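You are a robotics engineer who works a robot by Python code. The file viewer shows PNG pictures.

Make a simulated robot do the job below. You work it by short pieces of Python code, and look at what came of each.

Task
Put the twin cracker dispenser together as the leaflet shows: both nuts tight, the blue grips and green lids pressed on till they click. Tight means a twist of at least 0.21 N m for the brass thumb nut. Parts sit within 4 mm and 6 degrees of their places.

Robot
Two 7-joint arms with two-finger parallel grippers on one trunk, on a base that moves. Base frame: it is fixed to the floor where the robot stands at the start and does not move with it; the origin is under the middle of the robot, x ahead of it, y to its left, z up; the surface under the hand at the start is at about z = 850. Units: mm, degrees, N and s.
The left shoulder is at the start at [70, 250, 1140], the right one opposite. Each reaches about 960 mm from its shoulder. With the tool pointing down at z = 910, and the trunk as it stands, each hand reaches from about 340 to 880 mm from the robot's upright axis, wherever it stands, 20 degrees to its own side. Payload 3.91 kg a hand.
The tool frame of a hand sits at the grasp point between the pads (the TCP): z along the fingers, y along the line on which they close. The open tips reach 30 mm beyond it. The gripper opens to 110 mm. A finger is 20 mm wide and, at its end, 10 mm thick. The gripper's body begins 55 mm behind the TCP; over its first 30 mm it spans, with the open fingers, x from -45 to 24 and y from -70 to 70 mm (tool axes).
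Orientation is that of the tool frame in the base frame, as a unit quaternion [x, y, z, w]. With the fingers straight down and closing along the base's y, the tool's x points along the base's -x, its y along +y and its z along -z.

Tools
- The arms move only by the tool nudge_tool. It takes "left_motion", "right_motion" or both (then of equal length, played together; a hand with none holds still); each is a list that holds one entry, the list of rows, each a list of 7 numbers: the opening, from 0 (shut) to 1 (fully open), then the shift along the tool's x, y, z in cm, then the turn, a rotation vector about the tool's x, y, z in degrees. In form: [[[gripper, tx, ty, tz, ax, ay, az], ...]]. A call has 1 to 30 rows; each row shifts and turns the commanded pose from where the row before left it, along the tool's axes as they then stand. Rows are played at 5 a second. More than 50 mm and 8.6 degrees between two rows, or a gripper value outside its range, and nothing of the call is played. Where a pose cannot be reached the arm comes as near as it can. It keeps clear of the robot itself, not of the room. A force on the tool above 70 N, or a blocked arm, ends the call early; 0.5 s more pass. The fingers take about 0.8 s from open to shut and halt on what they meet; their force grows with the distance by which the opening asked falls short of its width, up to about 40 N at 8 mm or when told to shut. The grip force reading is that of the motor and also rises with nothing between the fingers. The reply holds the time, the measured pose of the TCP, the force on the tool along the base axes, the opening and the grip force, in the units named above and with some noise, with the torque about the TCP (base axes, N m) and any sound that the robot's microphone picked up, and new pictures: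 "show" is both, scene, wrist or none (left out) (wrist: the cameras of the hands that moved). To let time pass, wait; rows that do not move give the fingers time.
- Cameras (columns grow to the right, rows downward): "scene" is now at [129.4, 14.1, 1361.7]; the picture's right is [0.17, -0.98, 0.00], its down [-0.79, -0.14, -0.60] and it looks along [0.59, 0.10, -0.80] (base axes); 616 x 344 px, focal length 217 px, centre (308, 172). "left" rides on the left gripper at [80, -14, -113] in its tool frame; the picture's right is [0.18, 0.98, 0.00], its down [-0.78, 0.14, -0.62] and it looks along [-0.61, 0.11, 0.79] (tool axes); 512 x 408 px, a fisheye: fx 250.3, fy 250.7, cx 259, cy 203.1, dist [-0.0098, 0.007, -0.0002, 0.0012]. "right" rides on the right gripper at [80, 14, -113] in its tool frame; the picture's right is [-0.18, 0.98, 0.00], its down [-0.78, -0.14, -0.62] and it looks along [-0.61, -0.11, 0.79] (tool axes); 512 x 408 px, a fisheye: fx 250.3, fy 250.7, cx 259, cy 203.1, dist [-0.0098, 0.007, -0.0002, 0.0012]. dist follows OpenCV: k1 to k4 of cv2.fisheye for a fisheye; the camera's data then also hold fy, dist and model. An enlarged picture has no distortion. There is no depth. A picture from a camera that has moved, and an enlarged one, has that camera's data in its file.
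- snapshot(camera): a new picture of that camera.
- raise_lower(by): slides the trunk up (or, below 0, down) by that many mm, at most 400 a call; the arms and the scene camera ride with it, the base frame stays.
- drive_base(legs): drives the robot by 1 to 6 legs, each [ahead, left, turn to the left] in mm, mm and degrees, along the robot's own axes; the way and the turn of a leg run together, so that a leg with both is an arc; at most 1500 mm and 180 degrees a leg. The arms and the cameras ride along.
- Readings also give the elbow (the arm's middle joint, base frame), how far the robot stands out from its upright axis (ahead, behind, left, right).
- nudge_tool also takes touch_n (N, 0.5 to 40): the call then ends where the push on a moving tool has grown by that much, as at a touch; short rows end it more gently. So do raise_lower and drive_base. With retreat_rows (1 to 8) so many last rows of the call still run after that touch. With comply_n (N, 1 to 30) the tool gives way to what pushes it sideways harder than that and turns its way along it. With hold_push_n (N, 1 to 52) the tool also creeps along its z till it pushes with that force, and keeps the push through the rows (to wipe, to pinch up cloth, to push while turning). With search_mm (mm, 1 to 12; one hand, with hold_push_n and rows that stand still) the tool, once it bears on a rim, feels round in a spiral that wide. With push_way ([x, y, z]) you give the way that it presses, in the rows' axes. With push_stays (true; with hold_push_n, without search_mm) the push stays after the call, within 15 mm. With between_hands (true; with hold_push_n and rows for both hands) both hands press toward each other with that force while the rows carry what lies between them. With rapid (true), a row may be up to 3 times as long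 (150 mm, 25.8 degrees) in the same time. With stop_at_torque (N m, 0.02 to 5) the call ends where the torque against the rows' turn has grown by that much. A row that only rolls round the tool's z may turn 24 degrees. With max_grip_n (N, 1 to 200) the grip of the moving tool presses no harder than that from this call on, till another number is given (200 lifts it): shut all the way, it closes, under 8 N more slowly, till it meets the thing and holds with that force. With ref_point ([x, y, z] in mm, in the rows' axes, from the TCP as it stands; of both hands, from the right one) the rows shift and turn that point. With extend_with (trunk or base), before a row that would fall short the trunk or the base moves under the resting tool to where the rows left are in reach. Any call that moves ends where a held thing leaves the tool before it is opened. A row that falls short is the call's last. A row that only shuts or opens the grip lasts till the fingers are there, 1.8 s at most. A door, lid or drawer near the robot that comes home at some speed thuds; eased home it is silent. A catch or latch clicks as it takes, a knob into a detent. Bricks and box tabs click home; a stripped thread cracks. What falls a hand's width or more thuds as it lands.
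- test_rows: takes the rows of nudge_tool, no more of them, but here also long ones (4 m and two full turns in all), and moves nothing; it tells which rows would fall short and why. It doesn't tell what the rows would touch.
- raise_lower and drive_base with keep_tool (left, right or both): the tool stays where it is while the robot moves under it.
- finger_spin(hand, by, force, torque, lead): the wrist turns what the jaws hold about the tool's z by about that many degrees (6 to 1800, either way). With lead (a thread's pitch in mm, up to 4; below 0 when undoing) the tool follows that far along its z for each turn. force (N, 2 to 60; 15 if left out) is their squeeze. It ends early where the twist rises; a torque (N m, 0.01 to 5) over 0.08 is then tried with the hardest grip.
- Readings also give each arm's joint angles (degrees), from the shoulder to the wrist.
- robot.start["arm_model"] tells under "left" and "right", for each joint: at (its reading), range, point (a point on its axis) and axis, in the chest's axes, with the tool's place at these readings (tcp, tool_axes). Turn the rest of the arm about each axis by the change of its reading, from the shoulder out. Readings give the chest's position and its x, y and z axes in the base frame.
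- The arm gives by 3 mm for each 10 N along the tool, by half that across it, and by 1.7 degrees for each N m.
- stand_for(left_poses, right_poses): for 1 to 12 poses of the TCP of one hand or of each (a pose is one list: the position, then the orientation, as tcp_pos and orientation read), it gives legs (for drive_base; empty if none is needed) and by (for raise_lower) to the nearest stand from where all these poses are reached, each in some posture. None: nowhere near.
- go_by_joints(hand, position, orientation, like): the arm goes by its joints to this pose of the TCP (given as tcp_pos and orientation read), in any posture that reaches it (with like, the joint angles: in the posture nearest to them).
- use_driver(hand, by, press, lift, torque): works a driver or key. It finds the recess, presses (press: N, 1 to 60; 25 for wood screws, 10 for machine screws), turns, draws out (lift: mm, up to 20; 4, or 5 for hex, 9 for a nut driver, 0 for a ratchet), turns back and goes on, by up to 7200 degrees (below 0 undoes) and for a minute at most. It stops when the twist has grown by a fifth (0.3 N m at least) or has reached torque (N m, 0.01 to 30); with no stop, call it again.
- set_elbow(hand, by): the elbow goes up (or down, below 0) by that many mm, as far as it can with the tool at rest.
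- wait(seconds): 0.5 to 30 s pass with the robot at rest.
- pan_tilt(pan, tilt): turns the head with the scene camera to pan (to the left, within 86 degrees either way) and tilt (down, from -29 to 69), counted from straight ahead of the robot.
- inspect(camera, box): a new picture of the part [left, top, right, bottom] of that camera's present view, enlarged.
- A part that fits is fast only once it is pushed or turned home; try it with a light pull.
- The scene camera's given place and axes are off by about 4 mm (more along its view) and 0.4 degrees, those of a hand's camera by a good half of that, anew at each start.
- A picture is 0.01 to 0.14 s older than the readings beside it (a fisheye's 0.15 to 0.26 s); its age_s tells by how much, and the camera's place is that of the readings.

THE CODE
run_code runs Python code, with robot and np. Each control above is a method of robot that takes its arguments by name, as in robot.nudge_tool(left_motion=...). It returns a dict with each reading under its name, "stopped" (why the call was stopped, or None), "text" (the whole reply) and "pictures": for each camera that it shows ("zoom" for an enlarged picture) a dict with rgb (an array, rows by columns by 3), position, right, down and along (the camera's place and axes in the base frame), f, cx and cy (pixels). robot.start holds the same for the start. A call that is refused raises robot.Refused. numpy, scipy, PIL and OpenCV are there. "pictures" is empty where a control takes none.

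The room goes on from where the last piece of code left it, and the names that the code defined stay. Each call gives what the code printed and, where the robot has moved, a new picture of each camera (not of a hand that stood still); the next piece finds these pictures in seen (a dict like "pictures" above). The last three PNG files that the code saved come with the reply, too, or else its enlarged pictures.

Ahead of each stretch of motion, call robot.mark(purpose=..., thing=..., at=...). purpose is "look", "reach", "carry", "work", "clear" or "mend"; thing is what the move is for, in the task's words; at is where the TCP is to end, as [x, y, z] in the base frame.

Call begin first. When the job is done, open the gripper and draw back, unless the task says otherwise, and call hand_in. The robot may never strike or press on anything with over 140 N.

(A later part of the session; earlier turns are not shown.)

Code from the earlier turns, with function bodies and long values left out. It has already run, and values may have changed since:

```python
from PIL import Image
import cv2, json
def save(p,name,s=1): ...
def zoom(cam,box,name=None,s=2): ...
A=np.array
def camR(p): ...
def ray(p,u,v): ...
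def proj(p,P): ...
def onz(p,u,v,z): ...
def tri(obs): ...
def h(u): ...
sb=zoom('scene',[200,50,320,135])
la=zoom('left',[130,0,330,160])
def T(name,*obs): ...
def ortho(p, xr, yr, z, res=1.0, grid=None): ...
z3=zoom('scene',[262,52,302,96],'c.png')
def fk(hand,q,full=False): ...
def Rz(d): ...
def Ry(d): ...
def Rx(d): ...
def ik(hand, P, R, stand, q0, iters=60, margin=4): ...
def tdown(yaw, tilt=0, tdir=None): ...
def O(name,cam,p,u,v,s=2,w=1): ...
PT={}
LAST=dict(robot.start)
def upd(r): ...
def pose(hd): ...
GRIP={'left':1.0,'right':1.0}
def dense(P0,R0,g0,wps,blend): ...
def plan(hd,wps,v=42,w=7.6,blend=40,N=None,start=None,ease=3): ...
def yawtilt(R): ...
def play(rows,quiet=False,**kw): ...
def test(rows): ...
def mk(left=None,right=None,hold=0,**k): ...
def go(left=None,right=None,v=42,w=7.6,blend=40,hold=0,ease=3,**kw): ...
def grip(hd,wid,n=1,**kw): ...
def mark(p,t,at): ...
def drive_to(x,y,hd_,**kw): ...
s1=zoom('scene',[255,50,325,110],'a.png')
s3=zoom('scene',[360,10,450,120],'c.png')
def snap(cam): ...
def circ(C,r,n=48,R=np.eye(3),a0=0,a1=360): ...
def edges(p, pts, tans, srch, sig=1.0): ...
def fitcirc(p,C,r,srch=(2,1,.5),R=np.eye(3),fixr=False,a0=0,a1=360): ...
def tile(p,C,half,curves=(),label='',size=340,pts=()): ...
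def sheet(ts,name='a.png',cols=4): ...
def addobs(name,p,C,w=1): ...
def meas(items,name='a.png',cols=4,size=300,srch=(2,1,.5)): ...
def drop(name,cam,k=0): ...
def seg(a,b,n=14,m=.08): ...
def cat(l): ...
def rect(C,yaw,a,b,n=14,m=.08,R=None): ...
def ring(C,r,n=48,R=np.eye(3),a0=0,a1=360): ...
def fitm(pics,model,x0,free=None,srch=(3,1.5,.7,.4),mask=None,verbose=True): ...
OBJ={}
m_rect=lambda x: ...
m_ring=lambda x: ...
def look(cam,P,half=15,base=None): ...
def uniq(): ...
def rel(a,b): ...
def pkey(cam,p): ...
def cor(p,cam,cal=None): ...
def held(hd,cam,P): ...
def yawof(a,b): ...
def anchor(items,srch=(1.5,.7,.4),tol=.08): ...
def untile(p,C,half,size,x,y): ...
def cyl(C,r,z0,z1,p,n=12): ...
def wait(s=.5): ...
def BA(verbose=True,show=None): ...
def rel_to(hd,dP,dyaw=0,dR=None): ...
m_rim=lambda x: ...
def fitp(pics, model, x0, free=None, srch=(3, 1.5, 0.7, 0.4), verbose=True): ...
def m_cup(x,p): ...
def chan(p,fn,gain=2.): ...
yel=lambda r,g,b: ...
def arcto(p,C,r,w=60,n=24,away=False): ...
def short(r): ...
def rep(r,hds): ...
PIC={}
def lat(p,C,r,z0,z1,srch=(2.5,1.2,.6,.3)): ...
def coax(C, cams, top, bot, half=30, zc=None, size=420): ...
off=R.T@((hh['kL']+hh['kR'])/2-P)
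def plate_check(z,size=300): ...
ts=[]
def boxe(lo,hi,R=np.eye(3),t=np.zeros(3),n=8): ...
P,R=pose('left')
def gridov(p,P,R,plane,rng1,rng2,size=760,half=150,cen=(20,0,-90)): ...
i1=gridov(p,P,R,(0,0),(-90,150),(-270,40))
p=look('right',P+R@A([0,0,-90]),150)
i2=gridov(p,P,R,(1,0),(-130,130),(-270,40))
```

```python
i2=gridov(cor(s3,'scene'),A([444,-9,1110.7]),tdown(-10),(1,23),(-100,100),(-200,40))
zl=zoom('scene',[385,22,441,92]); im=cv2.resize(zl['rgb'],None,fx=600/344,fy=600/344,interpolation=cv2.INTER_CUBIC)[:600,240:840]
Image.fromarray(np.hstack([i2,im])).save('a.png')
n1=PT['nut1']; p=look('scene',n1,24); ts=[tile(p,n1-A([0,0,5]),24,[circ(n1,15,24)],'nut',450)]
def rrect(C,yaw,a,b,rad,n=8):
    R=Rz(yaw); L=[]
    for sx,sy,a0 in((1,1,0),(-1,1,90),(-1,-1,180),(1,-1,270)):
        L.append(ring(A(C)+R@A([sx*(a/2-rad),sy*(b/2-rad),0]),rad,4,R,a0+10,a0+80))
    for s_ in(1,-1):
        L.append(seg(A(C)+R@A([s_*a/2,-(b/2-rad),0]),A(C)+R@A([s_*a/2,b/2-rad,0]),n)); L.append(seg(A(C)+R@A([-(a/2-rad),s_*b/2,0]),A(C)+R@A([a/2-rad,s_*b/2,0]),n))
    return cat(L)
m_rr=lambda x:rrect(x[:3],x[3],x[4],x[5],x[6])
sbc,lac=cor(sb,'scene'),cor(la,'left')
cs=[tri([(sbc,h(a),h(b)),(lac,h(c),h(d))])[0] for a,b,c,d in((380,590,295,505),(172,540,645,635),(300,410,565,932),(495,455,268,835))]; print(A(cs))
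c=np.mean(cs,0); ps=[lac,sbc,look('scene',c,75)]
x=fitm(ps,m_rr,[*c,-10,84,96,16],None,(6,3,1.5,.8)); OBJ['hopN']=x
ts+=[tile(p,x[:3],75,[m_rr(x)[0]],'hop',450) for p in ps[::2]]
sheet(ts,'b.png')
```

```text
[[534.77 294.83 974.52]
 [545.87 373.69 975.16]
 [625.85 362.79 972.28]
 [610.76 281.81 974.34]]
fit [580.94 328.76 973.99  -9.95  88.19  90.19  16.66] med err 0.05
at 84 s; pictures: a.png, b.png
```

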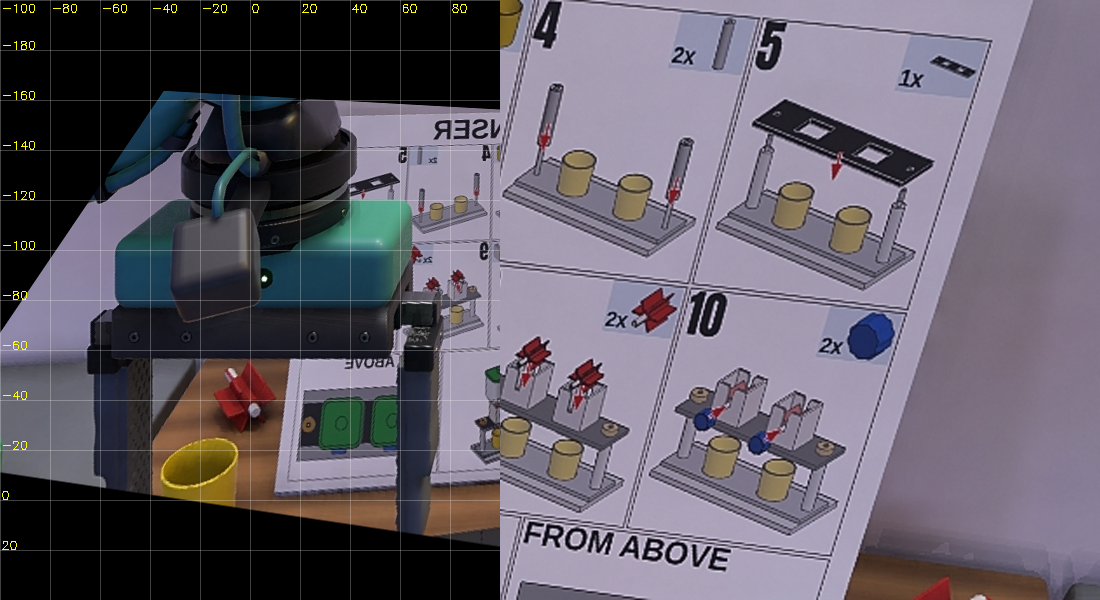

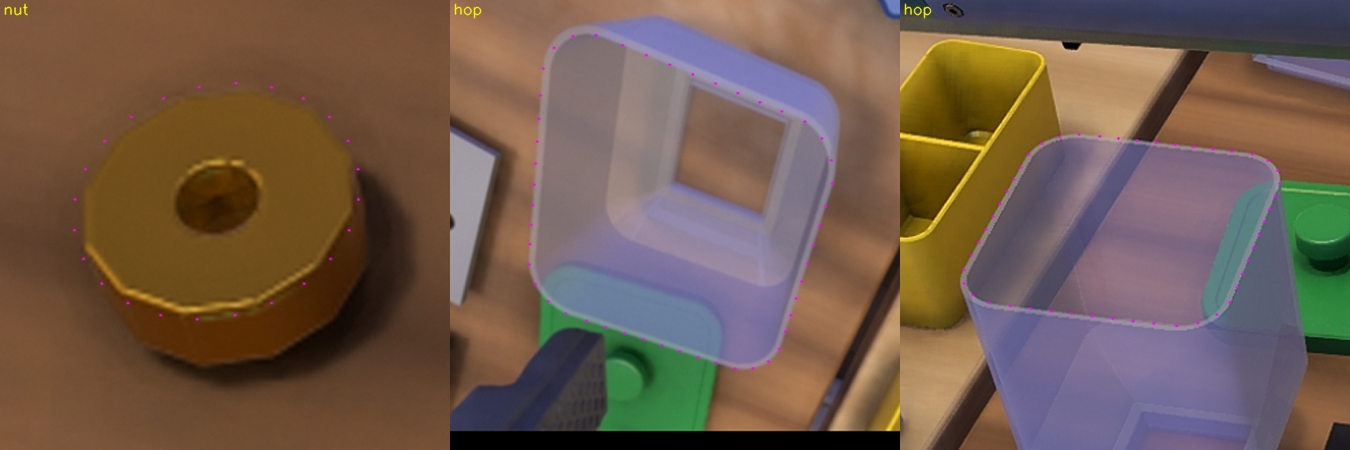

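```python
def poly(C,yaw,af,n=12,k=4,R=None):
    rv=af/2/np.cos(np.pi/n); R=np.eye(3) if R is None else R; V=[A(C)+R@Rz(yaw+360/n*(i+.5))@A([rv,0,0]) for i in range(n+1)]
    return cat([seg(V[i],V[i+1],k,.2) for i in range(n)])
m_nut=lambda x:poly(x[:3],x[3],x[4])
best=None
for y0 in(0,10,20):
    x=fitm([p if False else look('scene',n1,24)],m_nut,[*n1,y0,27.5],[0,1,3,4],(1,.6,.3))
nut_yaw=x[3]; print(nut_yaw)
yw=nut_yaw+30*np.round((105-nut_yaw)/30); print('yaw',yw)
P,R=pose('left'); mark('clear','black plate',P+A([0,0,60])); grip('left',96,quiet=True)
tgt=A([n1[0],n1[1],925]); mark('reach','brass nut',tgt)
r=go(left=[(P+A([0,0,65]),None,None,30),(A([n1[0],n1[1]+5,1040]),tdown(yw),50/110,45),(tgt+A([0,0,30]),None,46/110),(tgt,)]); wait()
p=look('left',n1,24); x=fitm([p],m_nut,[*n1,nut_yaw,27.5],[0,1,3,4],(2,1,.6,.3)); print(x[:3]-n1)
sheet([tile(p,n1,22,[m_nut(x)[0]],'nut',350)])
```

```text
fit [441.71 321.28 866.13   8.36  27.87] med err 0.03
fit [441.7  321.29 866.13   8.88  27.79] med err 0.02
fit [441.71 321.29 866.13  10.84  27.92] med err 0.03
10.843746957283175
yaw 100.84374695728317
left t 87.7 [444.2 323.1 925.4] yaw 100.87 lean(x,y) 0.25 -0.06 | w 45.8 gf 0.1 F [-0.6, -0.4, 0.6] T [0.0, -0.02, -0.01] q [82, 54, -85, 131, -94, 92, 8]
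fit [441.79 321.26 866.13   8.82  26.84] med err 0.02
[-0.03 -0.12  0.  ]
at 88 s; pictures: scene, left, a.png
```

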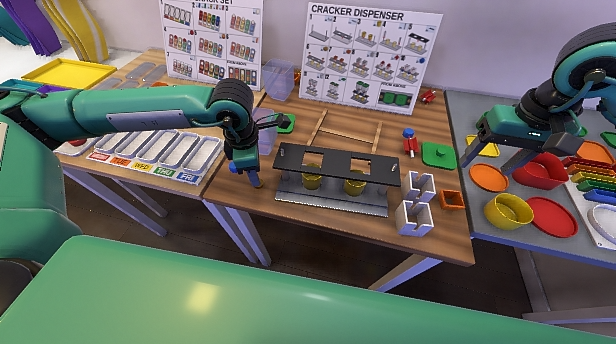

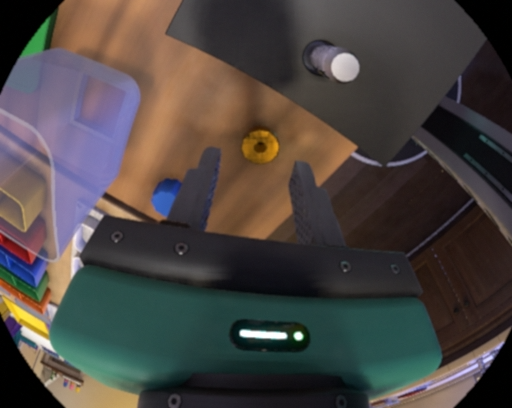

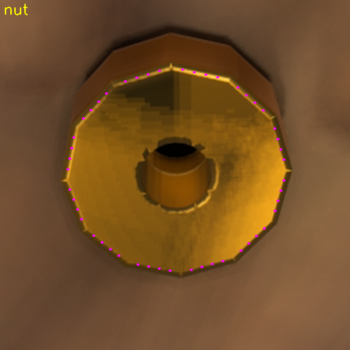

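```python
anchor([('left','rodL')],srch=(2,1,.5,.3)); BA(False); print(PT['rodL'])
tgt=A([441.8,321.3,885.5])
r=go(left=[(tgt+A([0,0,15]),tdown(99)),(tgt,None,42/110)],v=18,blend=5); r=grip('left',0,max_grip_n=25)
P,R=pose('left'); p=look('left',n1,24); x=fitm([p],m_nut,[*n1,9,26.85],[0,1,3],(2,1,.6,.3)); print('nut in tool',R.T@(x[:3]-P))
sheet([tile(p,n1,24,[m_nut(x)[0]],'nut',350)])
```

```text
left rodL [ 0.23 -0.8 ] r 3.01 e 0.01 
[453.06 245.69 986.69]
left t 89.6 [442.2 320.9 886.8] yaw 98.92 lean(x,y) 0.09 -0.07 | w 42.9 gf 0.1 F [-0.4, -0.8, -0.1] T [-0.01, -0.01, -0.03] q [79, 53, -87, 130, -100, 90, 6]
left t 90.6 [442.5 321.1 887. ] yaw 98.83 lean(x,y) -0.09 0.07 | w 28.2 gf 23.2 F [0.7, 0.2, 1.5] T [0.02, -0.04, -0.01] q [79, 53, -87, 130, -99, 90, 6]
fit [443.   321.86 866.13   8.57  26.85] med err 0.08
nut in tool [-0.64 -0.64 20.87]
at 91 s; pictures: scene, left, a.png
```

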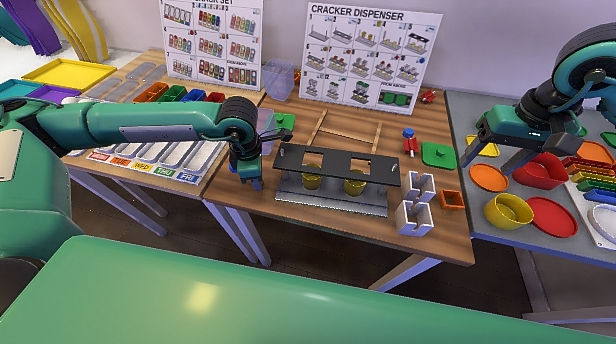

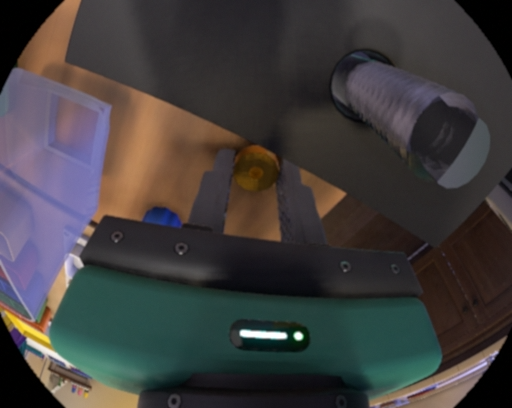

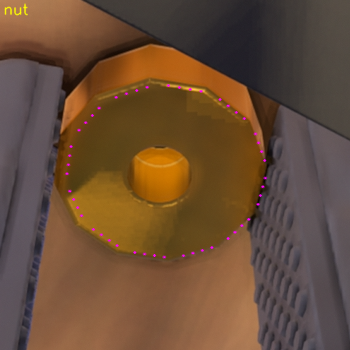

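```python
P,R=pose('left'); rl=PT['rodL']; tgt=A([rl[0],rl[1]-.4,1025.3]); mark('carry','brass nut',tgt)
r=go(left=[(P+A([0,0,152]),None,None,30),(tgt+A([0,0,13]),tdown(99),None,12),(tgt,)],v=36); wait()
def nut_check(rod,hd='left',size=450):
    P,R=pose(hd); zt=P[2]-20.9; ts=[]; out={}
    for cam in(hd,'scene'):
        c=A([rod[0],rod[1],zt]); p=look(cam,c-A([0,0,14]),34)
        C,r_,e=fitcirc(p,c,4.45,(2.5,1.2,.5)); s,o0,r0,c0=lat(p,rod,4,*( (968,972) if cam==hd else (969,980)))
        print(cam,'bore',C-rod,'r %.2f e %.2f'%(r_,e),'lateral dir',s[:2],'bore %.2f rod %.2f r %.2f'%((C-rod)@s,o0,r0)); out[cam]=(p,C)
        ts.append(tile(p,c-A([0,0,14]),30,[circ(C,r_,20),c0,circ(rod,2.96,12)],cam,size))
    sheet(ts); return out
o=nut_check(rl); print(pose('left')[0])
```

```text
left t 92.9 [ 453.8  246.2 1026.4] yaw 98.83 lean(x,y) -0.09 0.07 | w 28.2 gf 22.9 F [0.9, 0.5, 0.2] T [0.01, 0.01, 0.0] q [92, 40, -79, 123, -82, 99, 13]
left bore [-0.55  0.09 18.61] r 4.32 e 0.11 lateral dir [-0.94 -0.33] bore 0.49 rod 1.23 r 5.83
scene bore [ 0.59  0.4  18.61] r 4.18 e 0.11 lateral dir [-0.17  0.98] bore 0.29 rod 0.04 r 4.03
[ 453.6  246.  1026.2]
at 93 s; pictures: scene, left, a.png
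```

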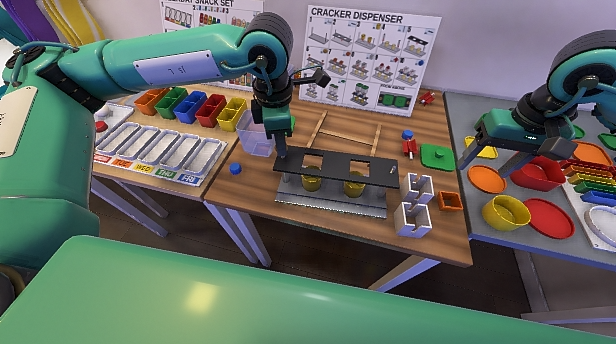

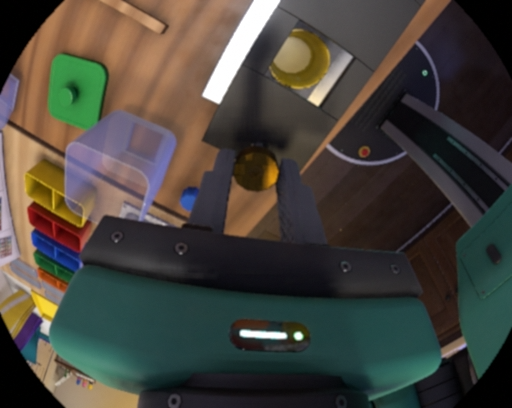

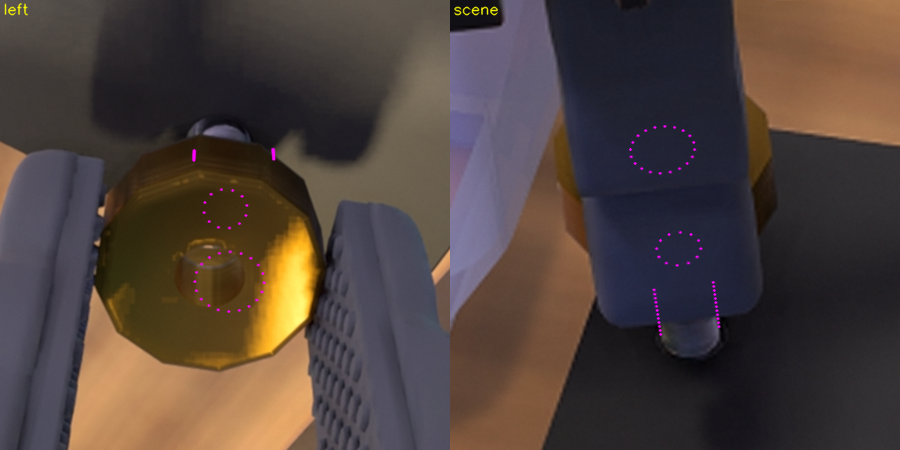

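```python
def pick(p,c,half,size,x,y,z): return onz(p,*untile(p,c,half,size,x,y),z)
P,R=pose('left'); zt=P[2]-20.9; c=A([rl[0],rl[1],zt-14])
p=o['left'][0]; N=pick(p,c,30,450,209.3,274,zt); Rb=pick(p,c,30,450,220.5,140,968); v=rl-p['position']; s1_=A([-v[1],v[0],0]); s1_/=np.linalg.norm(s1_); print('left: nut',N-rl,'lat nut',(N-rl)@s1_,'lat rod',(Rb-rl)@s1_)
p=o['scene'][0]; v=rl-p['position']; s2_=A([-v[1],v[0],0]); s2_/=np.linalg.norm(s2_)
e=[(pick(p,c,30,450,x-450,y,zt-4)-rl)@s2_ for x,y in((559,180),(775,178))]; e0=[(pick(p,c,30,450,x-450,y,970)-rl)@s2_ for x,y in((661,335),(720,328))]; print('scene nut edges',e,np.mean(e),'rod',e0,np.mean(e0))
d=np.linalg.solve(A([s1_[:2],s2_[:2]]),[(N-Rb)@s1_,np.mean(e)-np.mean(e0)]); print('nut - rod',d)
```

```text
left: nut [ 2.12 -0.16 18.61] lat nut -1.9544137375479258 lat rod -0.6493476370632584
scene nut edges [np.float64(14.152456776757656), np.float64(-13.762159903418233)] 0.1951484366697116 rod [np.float64(3.9928378170094114), np.float64(-4.147615860443387)] -0.0773890217169877
nut - rod [1.21 0.49]
at 93 s; pictures: none, as the robot has not moved
```

```python
P,R=pose('left'); P1=P+A([-1.2,-.5,-1.5]); mark('carry','brass nut',[P1[0],P1[1],1019])
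r=go(left=[(P1,),(A([P1[0],P1[1],1010]),)],v=2.5,ease=1,blend=1,touch_n=4)
```

```text
left t 95.5 [ 452.9  245.2 1010.3] yaw 98.83 lean(x,y) -0.17 0.15 | w 28.2 gf 23.5 F [0.1, -1.4, -0.8] T [0.0, 0.0, 0.0] q [90, 40, -80, 124, -84, 98, 13]
  >> stopped in row 7 (left hand): the force on the tool changed by as much as was asked; the commanded pose now lies on the row's line, as far along as the tool got ["stopped in row 7 (left hand): the force on the tool changed by as much as was asked; the commanded pose now lies on the row's line, as far along as the tool got"]
at 96 s; pictures: scene, left
```

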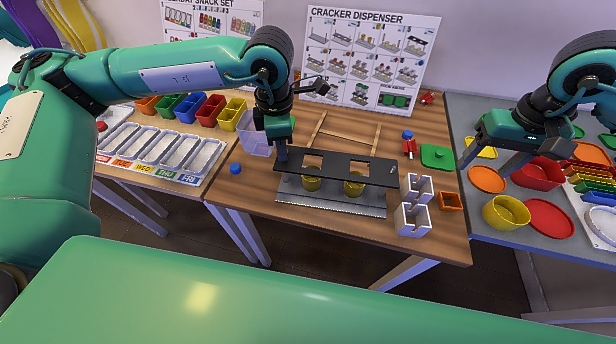

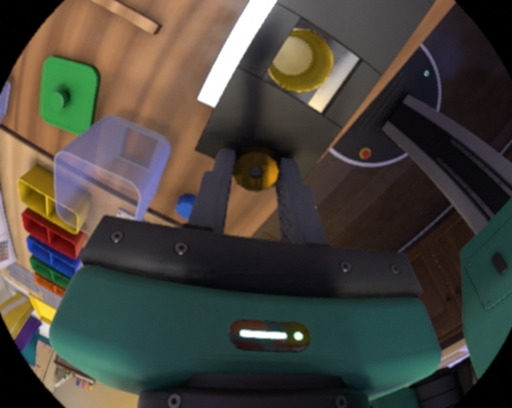

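```python
P,R=pose('left'); mark('work','brass nut',[P[0],P[1],1002])
r=upd(robot.finger_spin(hand='left',by=720,force=15,torque=0.3,lead=1.25)); rep(r,['left']); GRIP['left']=LAST['left_gripper_width']/110
wait()
ts=[]
for cam in('left','scene'):
    p=look(cam,A([*rl[:2],980]),30); ts.append(tile(p,A([*rl[:2],980]),28,[circ([*rl[:2],967],4.83,20),circ(rl,2.96,12)],cam,450))
sheet(ts)
```

```text
left t 142.8 [ 453.4  245.1 1007.9] yaw 98.60 lean(x,y) -0.09 0.07 | w 44.5 gf 0.2 F [0.6, -0.8, 0.2] T [0.01, 0.02, 0.02] q [78, 37, -66, 124, -90, 109, 13]
  >> None ['fingers rolled: 720.0', 'strokes: 6']
at 143 s; pictures: scene, left, a.png
```

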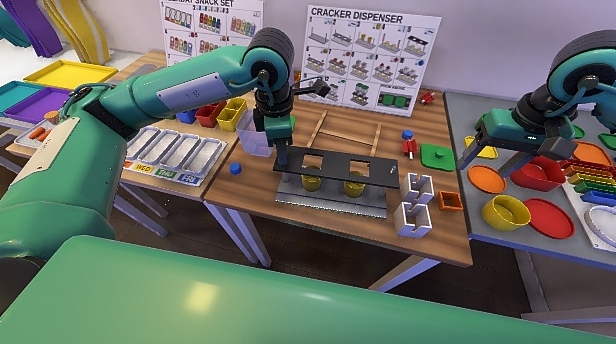

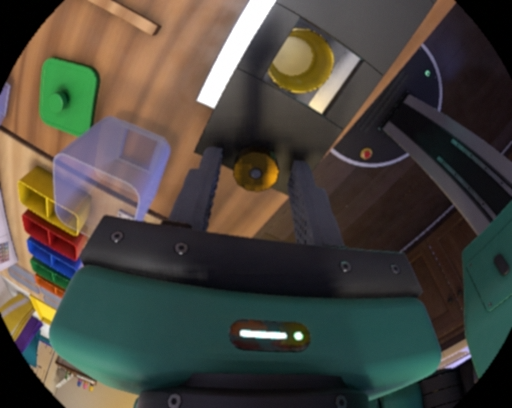

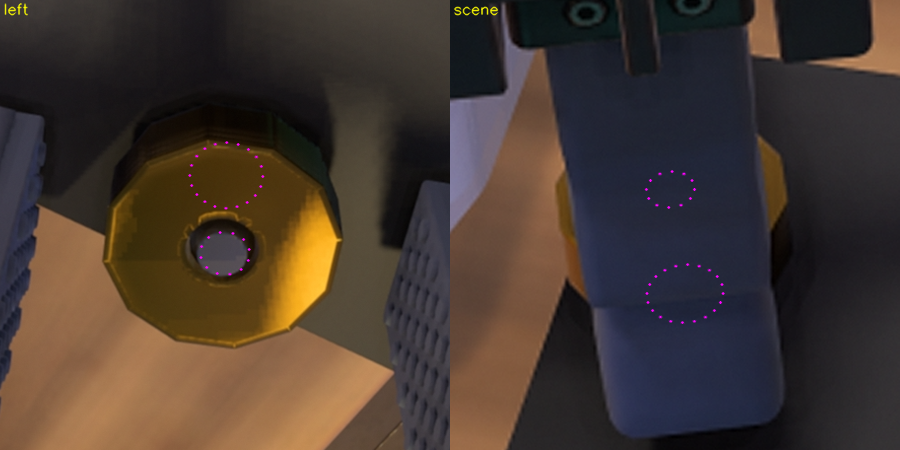

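```python
p=look('left',A([*rl[:2],985]),22); x=fitm([p],lambda x:poly([rl[0]+x[0],rl[1],x[1]],x[2],27.9),[0,986,9],None,(1,.6,.3)); sheet([tile(p,A([*rl[:2],985]),20,[poly([rl[0]+x[0],rl[1],x[1]],x[2],27.9)[0]],size=300)])
r=upd(robot.finger_spin(hand='left',by=1800,force=15,torque=0.3,lead=1.25)); rep(r,['left']); GRIP['left']=LAST['left_gripper_width']/110
```

```text
fit [  0.88 986.18  10.73] med err 0.07
left t 210.3 [ 453.8  246.2 1004.4] yaw -61.34 lean(x,y) 0.18 -0.37 | w 44.1 gf 0.0 F [0.2, -1.1, -0.9] T [0.06, -0.04, 0.0] q [76, 37, -64, 124, -91, 110, -147]
  >> None ['fingers rolled: 1060.0', 'strokes: 7']
at 210 s; pictures: scene, left, a.png
```

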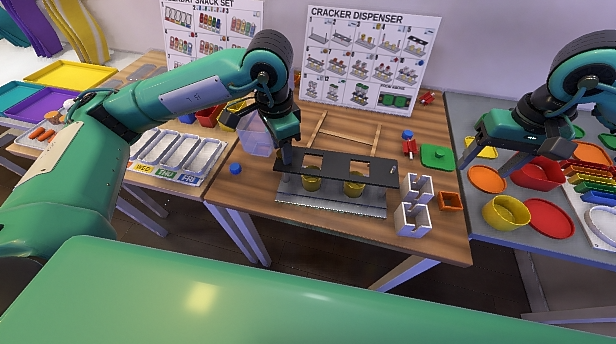

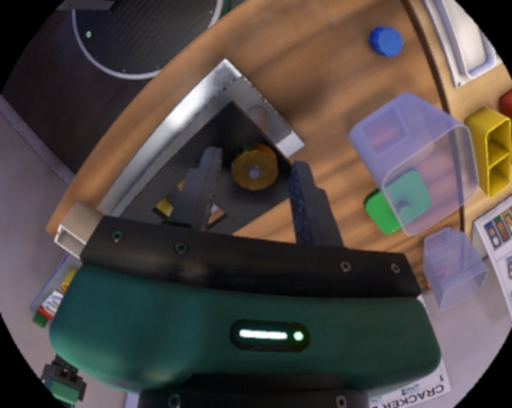

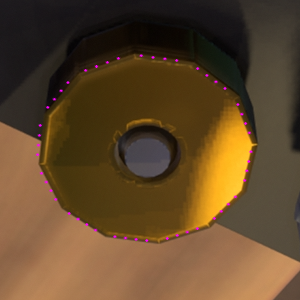

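```python
print([l for l in r['text'].split('\n') if not l.startswith(('left_','right_'))])
wait()
p=look('left',A([*rl[:2],980]),24); t1=tile(p,A([*rl[:2],980]),24,[circ([*rl[:2],967],4.83,20)],size=400)
p=look('scene',A([*rl[:2],975]),28); t2=tile(p,A([*rl[:2],975]),26,size=400)
pf=look('left',A([920,270,900]),130); PIC['farL']=[pf]; t3=tile(pf,A([920,270,900]),130,size=400)
sheet([t1,t2,t3])
```

```text
['time: 210.3', 'trunk travel left (down, up): [-577.0, 363.0]', 'robot x, y, heading: [-11.7, 196.9, -10.0]', 'stands out: [513.0, 290.0, 555.0, 680.0]', 'chest position: [-9.2, 194.7, 1141.6]', 'chest axes: [[0.9849, -0.173, -0.0035], [0.173, 0.9849, 0.0006], [0.0033, -0.0012, 1.0]]', 'head pan, tilt: [10.0, 52.7]', 'fingers rolled: 1060.0', 'strokes: 7']
at 211 s; pictures: scene, a.png
```

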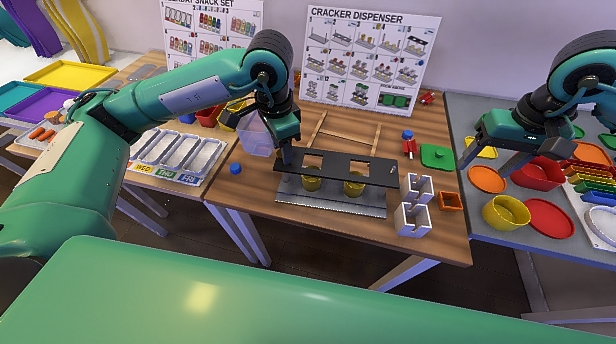

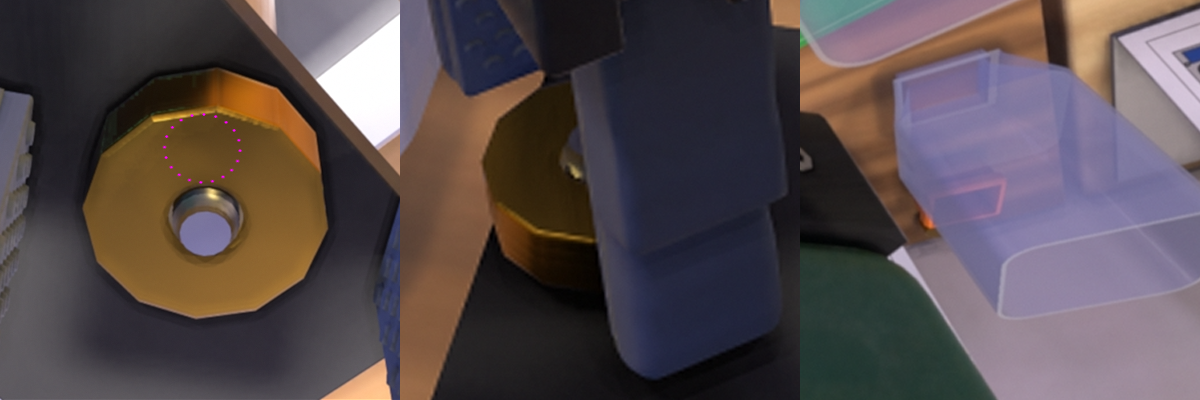

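```python
r=upd(robot.finger_spin(hand='left',by=1080,force=15,torque=0.3,lead=1.25)); rep(r,['left']); GRIP['left']=LAST['left_gripper_width']/110
```

```text
left t 277.4 [ 451.5  246.9 1004.3] yaw -60.67 lean(x,y) -0.10 0.06 | w 44.2 gf 0.1 F [-0.4, -0.2, 0.3] T [0.0, 0.02, -0.01] q [75, 37, -64, 124, -91, 110, -146]
  >> None ['fingers rolled: 780.0', 'strokes: 7']
at 277 s; pictures: scene
```

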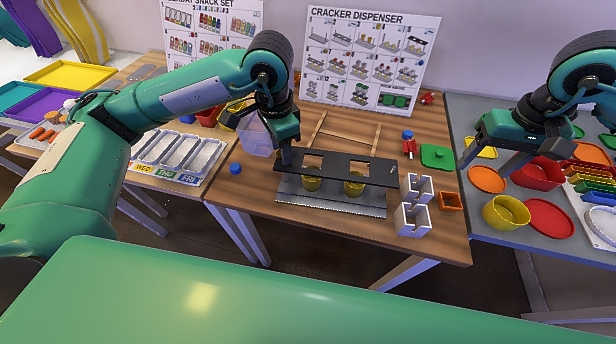

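```python
print(r['text'][-200:]); wait()
anchor([('scene','rodR'),('right','rodR'),('left','rodL')],srch=(2.5,1.2,.6,.3))
p=look('left',A([*rl[:2],980]),24); t1=tile(p,A([*rl[:2],980]),24,[circ([*rl[:2],967],4.83,20),circ(rl,2.96,12)],size=450)
p=look('scene',A([*rl[:2],975]),28); t2=tile(p,A([*rl[:2],975]),26,size=450)
p=look('right',A([*rl[:2],975]),28); t3=tile(p,A([*rl[:2],975]),26,size=450)
sheet([t1,t2,t3])
```

```text
4.0, 680.0]
chest position: [-9.3, 194.6, 1141.6]
chest axes: [[0.9849, -0.173, -0.0035], [0.173, 0.9849, 0.0006], [0.0033, -0.0012, 1.0]]
head pan, tilt: [10.0, 52.7]
fingers rolled: 780.0
strokes: 7
scene rodR [ 0.09 -0.08] r 2.95 e 0.01 
right rodR [0.47 0.04] r 2.95 e 0.01 
left rodL [ 0.85 -1.34] r 3.03 e 0.01
at 278 s; pictures: scene, a.png
```

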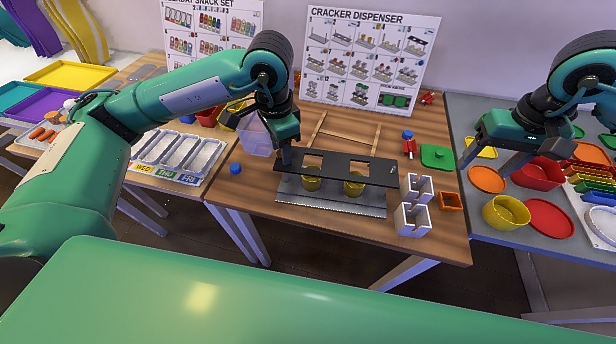

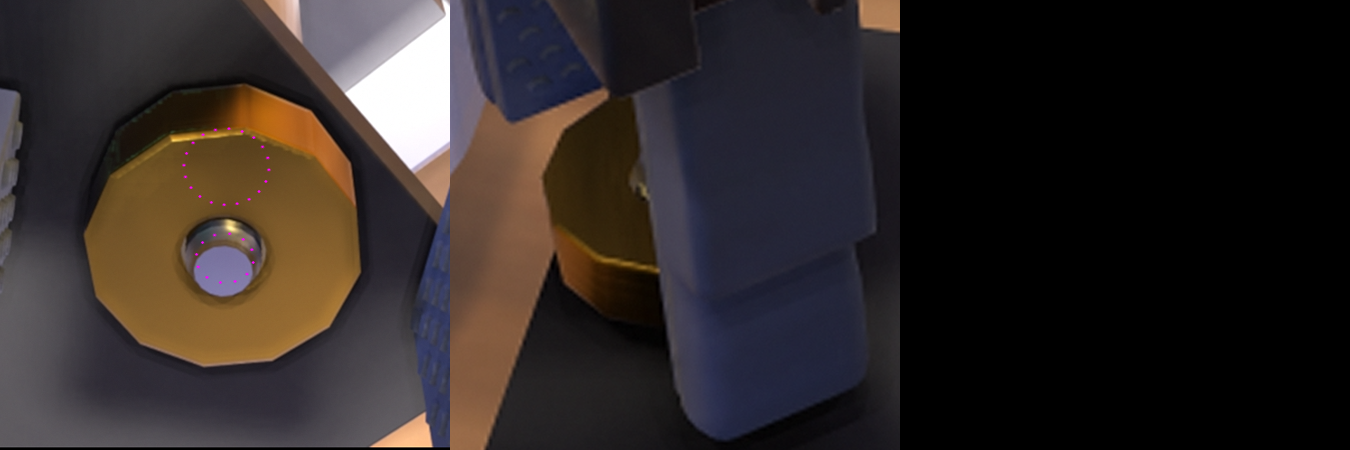

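```python
drop('rodL','left',-1); BA(False); rl=PT['rodL']
p=look('left',A([*rl[:2],982]),22); best=[]
for y0 in(0,10,20):
    x=fitm([p],m_nut,[rl[0]+.85,rl[1]-1.34,982.3,y0,27.9],[0,1,3],(1,.6,.3)); best.append(x)
sheet([tile(p,A([*rl[:2],982]),20,[m_nut(x)[0]],size=300) for x in best])
```

```text
fit [454.48 243.43 982.3   -0.83  27.9 ] med err 0.10
fit [454.25 243.32 982.3   13.86  27.9 ] med err 0.06
fit [454.26 243.35 982.3   16.85  27.9 ] med err 0.05
at 278 s; pictures: a.png
```

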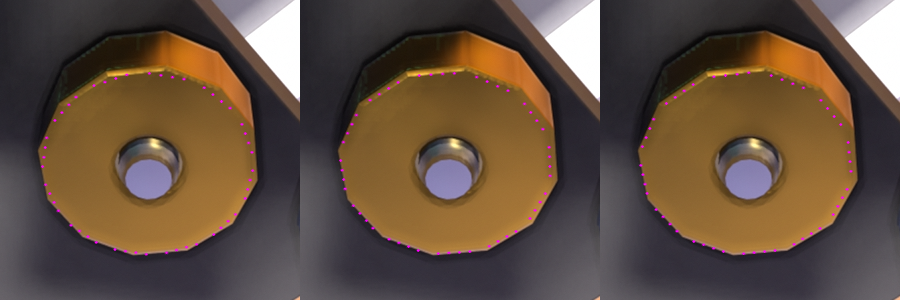

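```python
x=fitm([p],m_nut,[454.3,243.6,983,15,28.5],[0,1,3,4],(1,.6,.3))
mark('work','brass nut',[rl[0],rl[1],1003])
r=go(left=[(A([rl[0],rl[1],1003]),tdown(15))],w=8.2,ease=2); r=grip('left',0,n=2,max_grip_n=200)
T0=A(LAST['left_torque'])
r=play({'left':[[0,0,0,.001,0,0,3]]*25},stop_at_torque=0.27)
```

```text
fit [454.05 244.19 983.    15.66  28.66] med err 0.00
left t 280.4 [ 455.6  244.6 1002.8] yaw 14.95 lean(x,y) 0.13 -0.10 | w 44.2 gf 0.1 F [0.2, -0.5, 0.0] T [-0.01, -0.04, 0.02] q [89, 40, -79, 124, -85, 99, -71]
left t 281.2 [ 453.1  245.5 1002.3] yaw 14.95 lean(x,y) 0.10 0.13 | w 26.7 gf 40.0 F [-3.2, 1.5, 0.1] T [-0.04, -0.01, -0.04] q [89, 40, -79, 124, -85, 99, -71]
left t 282.4 [ 453.3  245.5 1002.4] yaw 8.02 lean(x,y) 0.11 0.01 | w 26.0 gf 39.5 F [0.1, 2.8, 0.5] T [0.11, -0.05, -0.23] q [89, 40, -79, 124, -85, 99, -78]
  >> stopped in row 4 (left hand): the torque grew by the amount asked; the commanded pose is now the measured one ['stopped in row 4 (left hand): the torque grew by the amount asked; the commanded pose is now the measured one']
at 282 s; pictures: scene, left
```

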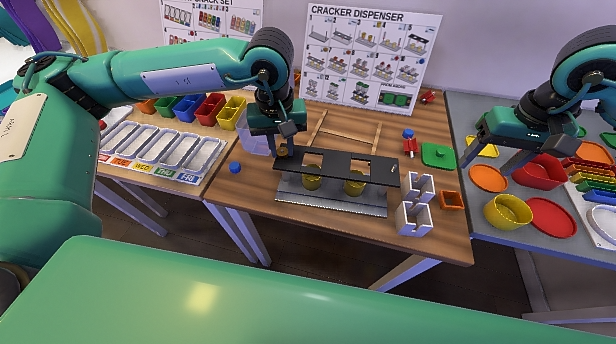

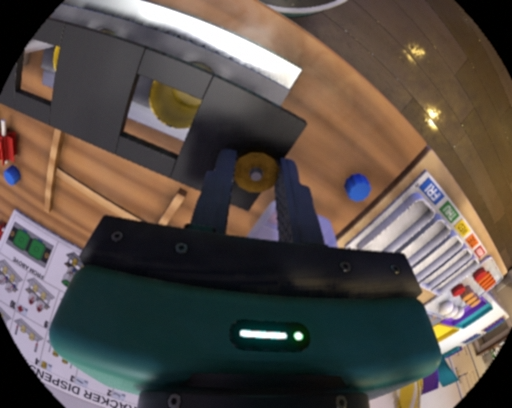

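```python
r=wait(); rep(r,['left'])
for i in range(6):
    r=play({'left':[[0,0,0,0,0,0,1]]*2+[[0,0,0,0,0,0,0]]*2})
    if LAST['left_torque'][2]>0.27: break
```

```text
left t 282.9 [ 453.3  245.5 1002.4] yaw 8.38 lean(x,y) 0.22 0.13 | w 26.0 gf 39.8 F [-0.5, 2.8, -0.1] T [-0.31, -0.05, -0.1] q [89, 40, -79, 124, -85, 99, -77]
left t 283.8 [ 453.3  245.4 1002.4] yaw 7.57 lean(x,y) -0.02 0.23 | w 26.0 gf 40.2 F [-0.7, 2.9, 0.0] T [0.03, 0.03, 0.36] q [89, 40, -79, 124, -85, 99, -78]
at 284 s; pictures: scene
```

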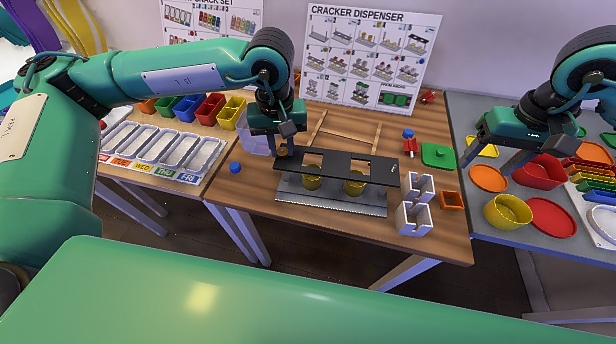

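```python
mark('clear','brass nut',pose('left')[0]+A([0,0,60])); grip('left',46)
s1c=cor(s1,'scene'); z3c=cor(z3,'scene'); sbc=cor(sb,'scene'); zl0=None
TO=A([244.4,-181,0]); TH=-14.9; TR=Rz(TH)
def tb(P): return (A(P)-TO)@TR   # depth, lateral (from the table's near right corner), z
def wb(q): return TR@A(q,float)+TO
print('nut2',onz(s1c,h(732),h(265),866.2),tb(onz(s1c,h(732),h(265),866.2)))
for n,a,b in (('chute NL',(567,326),(568,375)),('chute FL',(628,268),(678,299)),('chute NR',(672,358),(700,432))):
    X,e=tri([(s1c,h(a[0]),h(a[1])),(z3c,h(b[0]),h(b[1]))]); print(n,X,e,tb(X))
print('chute FR',onz(s1c,h(738),h(296),885))
c=A([866,292,974.]); ps=[s1c,z3c,cor(PIC['farL'][0],'left')]
x=fitm(ps,m_rr,[*c,-22,89,90,16.6],[0,1,2,3],(8,4,2,1)); OBJ['hopF']=x; print(tb(x[:3]))
ts=[tile(p,x[:3],80,[m_rr(x)[0]],'hopF',330) for p in ps]
for n,(u,v) in dict(leafBL=(721,553),otherBR=(279,489),tableFL=(520,207)).items(): print(n,onz(s1c,h(u),h(v),852),tb(onz(s1c,h(u),h(v),852)))
sheet(ts)
s4=zoom('scene',[235,0,345,110],'b.png')
```

```text
left t 284.4 [ 454.   244.7 1001.2] yaw 6.88 lean(x,y) -0.11 -0.01 | w 45.9 gf 0.1 F [0.0, -0.9, 0.0] T [0.0, 0.04, 0.04] q [89, 40, -79, 124, -85, 99, -79]
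nut2 [1015.11  220.42  866.2 ] [641.58 586.09 866.2 ]
chute NL [944.65 277.03 881.4 ] [0.88 0.88] [558.93 622.68 881.4 ]
chute FL [987.41 257.49 880.18] [0.03 0.03] [605.27 614.8  880.18]
chute NR [935.95 239.79 874.37] [1.01 1.01] [560.1  584.46 874.37]
chute FR [960.2  216.64 885.  ]
fit [857.97 290.22 972.86 -21.66  89.    90.    16.6 ] med err 0.15
[471.77 613.15 972.86]
leafBL [854.88 221.19 852.  ] [486.54 545.64 852.  ]
otherBR [891.59 377.39 852.  ] [481.85 706.03 852.  ]
tableFL [1083.72  306.5   852.  ] [685.74 686.93 852.  ]
at 284 s; pictures: scene, left, a.png, b.png
```

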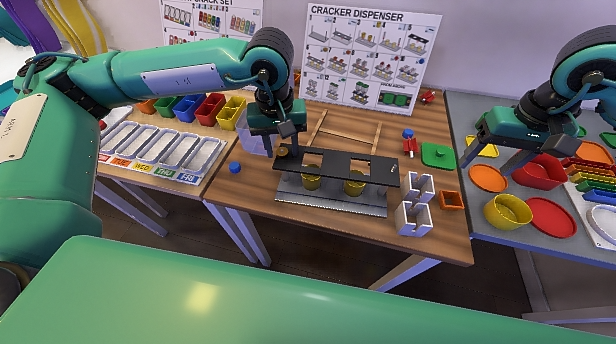

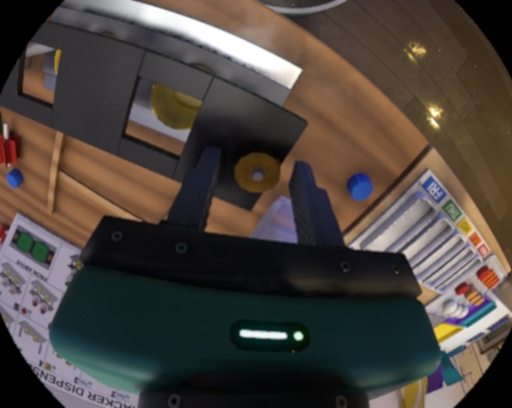

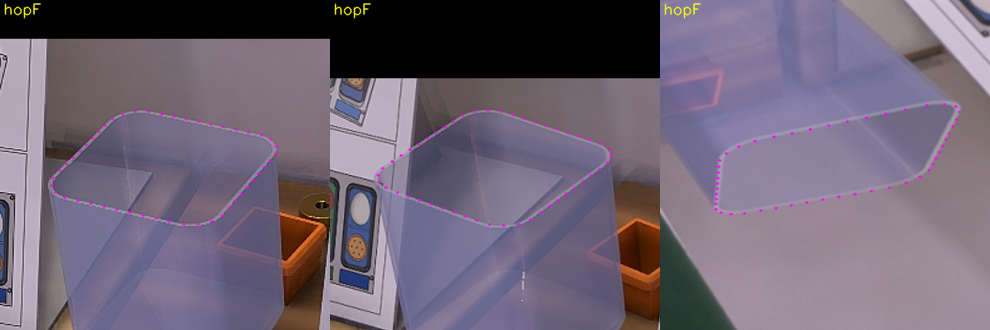

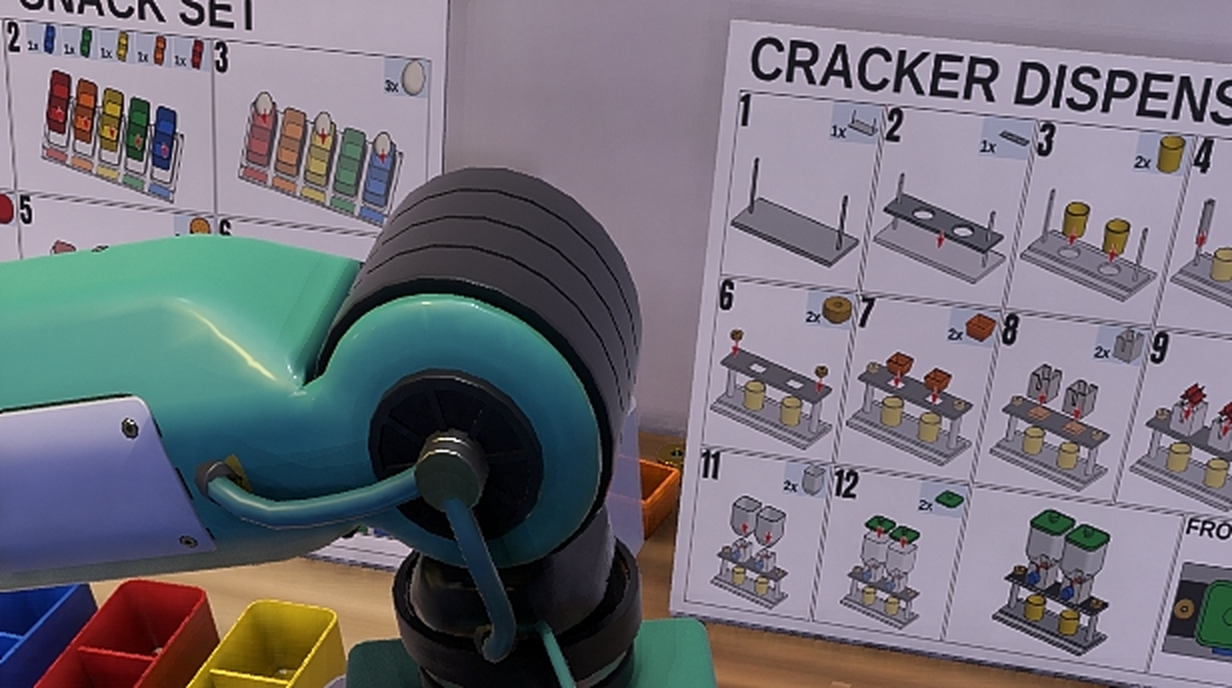

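```python
def surf(lo,hi,st=7):
    g=[np.linspace(lo[k],hi[k],max(2,int((hi[k]-lo[k])/st)+1)) for k in range(3)]; Q=np.stack(np.meshgrid(*g,indexing='ij'),-1).reshape(-1,3)
    m=np.zeros(len(Q),bool)
    for k in range(3): m|=(Q[:,k]==g[k][0])|(Q[:,k]==g[k][-1])
    return Q[m]
def cylp(r,z0,z1,st=8): return np.vstack([circ([0,0,z],r,int(6.3*r/st)) for z in np.linspace(z0,z1,max(2,int(abs(z1-z0)/st)))])
def handpts(hd,w):
    s=-1 if hd=='left' else 1; H={}
    H['finger']=np.vstack([surf([-10,w/2,0],[10,w/2+10,30],4),surf([-10,w/2,-48],[10,w/2+15,0],6)]); H['finger']=np.vstack([H['finger'],H['finger']*A([1,-1,1])])
    yb=max(61,w/2+15)
    H['body']=np.vstack([surf([-24,-yb,-75],[24,yb,-50]),surf([-24,-61,-112],[24,61,-75]),surf([-46,-35,-112],[-24,35,-62])])
    H['wrist']=cylp(36,-165,-112); H['cam']=np.vstack([surf([64,s*14-20,-152],[104,s*14+20,-104]),surf([30,-10,-145],[70,10,-128])])
    return H
ENV={}
def addbox(n,C,R,dims): ENV[n]=(A(C,float),R,A(dims,float)/2)
def sdist(Q,b):
    q=np.abs((Q-b[0])@b[1])-b[2]; return np.linalg.norm(np.maximum(q,0),axis=1)+np.minimum(q.max(1),0)
lean=Ry(29.3)
addbox('leaf',wb([486.5+74+2,545.6-210,852+132]),TR@lean,[5,421,304]); addbox('leaf2',wb([482+74+2,706+210,852+132]),TR@lean,[5,421,304])
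addbox('wall',wb([693+50,400,1000]),TR,[100,2000,1000]); addbox('table',wb([340,400,852-50]),TR,[700,2000,100]); addbox('foot',wb([575,335,854]),TR,[180,421,4])
addbox('hopF',[858,290.2,912],Rz(-21.7),[90,90,122]); addbox('hopN',[581,328.8,912],Rz(-10),[90,90,122]); addbox('chuteF',[956.5,246.5,867],Rz(-24.6),[48,48,30])
def clear(hd,P,R,w,el=None,skip=()):
    H={k:v@R.T+P for k,v in handpts(hd,w).items()}; W=P-190*R[:,2]
    if el is not None:
        f=(el-W)/np.linalg.norm(el-W); a=np.cross(R[:,2],f); a/=np.linalg.norm(a); B=np.stack([f,np.cross(a,f),a],1); H['j6']=np.vstack([cylp(38,-42,42),cylp(10,-54,54)])@B.T+W
        B=np.stack([np.cross(a,f),a,f],1); H['fore']=cylp(45,30,370,12)@B.T+W
    out=sorted((round(float(sdist(Q,b).min()),1),k,n) for k,Q in H.items() for n,b in ENV.items() if (k,n) not in skip and n not in skip)
    return out
nut2=A([1015.1,220.4,866.2])
stand=(*wb([-290,375,0])[:2],-30,1142); print(stand); res=[]
q0=LAST['left_joint angles']
for tau in(10,15,20,25,30):
    for phi in(10,20,30,40,50):
        hdg=TH-phi; R=tdown(hdg+180,tau,hdg); P=nut2+A([0,0,-5])-R[:,2]*(30-(5+4-2.5-10*np.sin(np.radians(tau)))/np.cos(np.radians(tau)))
        q,e,el=ik('left',P,R,stand,[85,25,-85,45,-95,80,-20],100); c=clear('left',P,R,38,el,skip=[('finger','table')])
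        res.append((c[0][0],tau,phi,e,c[:3],q.round()))
for r_ in sorted(res,key=lambda x:-x[0])[:8]: print(r_)
```

```text
(np.float64(60.57573442982556), np.float64(255.95953976036043), -30, 1142)
(5.7, 30, 30, 0.0, [(5.7, 'finger', 'chuteF'), (10.5, 'body', 'leaf'), (11.9, 'body', 'hopF')], array([ 77.,  42., -79.,  51., -95.,  56.,  -8.]))
(3.1, 30, 40, 0.0, [(3.1, 'j6', 'leaf2'), (3.3, 'finger', 'chuteF'), (11.2, 'cam', 'wall')], array([ 76.,  41., -76.,  46., -89.,  59., -25.]))
(2.5, 25, 20, 0.0, [(2.5, 'body', 'leaf'), (3.4, 'cam', 'wall'), (12.2, 'finger', 'foot')], array([ 79.,  39., -82.,  48., -99.,  61.,   4.]))
(1.9, 30, 20, 0.0, [(1.9, 'body', 'leaf'), (10.4, 'finger', 'chuteF'), (11.7, 'body', 'hopF')], array([  78.,   43.,  -81.,   54., -101.,   56.,    7.]))
(0.9, 25, 30, 0.0, [(0.9, 'cam', 'wall'), (7.6, 'body', 'leaf'), (8.5, 'finger', 'chuteF')], array([ 79.,  39., -79.,  45., -94.,  62., -10.]))
(-0.1, 25, 40, 0.0, [(-0.1, 'cam', 'wall'), (5.1, 'finger', 'chuteF'), (10.4, 'j6', 'leaf2')], array([ 78.,  38., -77.,  41., -90.,  64., -25.]))
(-0.5, 25, 50, 0.1, [(-0.5, 'j6', 'leaf2'), (0.5, 'cam', 'wall'), (2.4, 'finger', 'chuteF')], array([ 79.,  35., -75.,  34., -86.,  67., -41.]))
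(-2.1, 25, 10, 0.0, [(-2.1, 'body', 'leaf'), (7.4, 'cam', 'wall'), (12.1, 'finger', 'foot')], array([  80.,   39.,  -84.,   50., -103.,   61.,   18.]))
at 284 s; pictures: none, as the robot has not moved
```

```python
P,R=pose('left')
r=go(left=[(P+A([0,0,45]),None,None,15),(P+A([40,20,85]),tdown(45),40/110)])
p=look('scene',A([*rl[:2],975]),28); sheet([tile(p,A([*rl[:2],975]),26,[circ([*rl[:2],967.5],10,24)],size=400)],'b.png')
mark('reach','second brass nut',[570,150,1086])
r=drive_to(60.6,256,-30); wait()
s5=zoom('scene',[175,25,285,125],'a.png')
```

```text
left t 286.7 [ 493.6  264.  1086.8] yaw 44.67 lean(x,y) 0.17 0.19 | w 40.7 gf 0.0 F [0.3, 0.5, -0.2] T [0.01, -0.02, 0.06] q [99, 41, -78, 116, -76, 103, -49]
base [61.6, 255.9, -30.3] [63.3, 253.6, 1139.2]
left t 288.3 [ 558.3  146.7 1088. ] yaw 24.60 lean(x,y) 0.20 0.16 | w 40.7 gf 0.1 F [-0.1, -0.7, -1.1] T [0.02, 0.02, 0.04] q [99, 42, -78, 116, -76, 103, -49]
right t 288.3 [ 307.1 -233.3 1030.8] yaw -34.33 lean(x,y) 0.21 0.29 | w 69.8 gf 0.1 F [0.1, 0.1, -0.7] T [0.0, -0.01, 0.03] q [92, 65, -79, 124, -81, 100, -116]
at 289 s; pictures: scene, right, left, b.png, a.png
```

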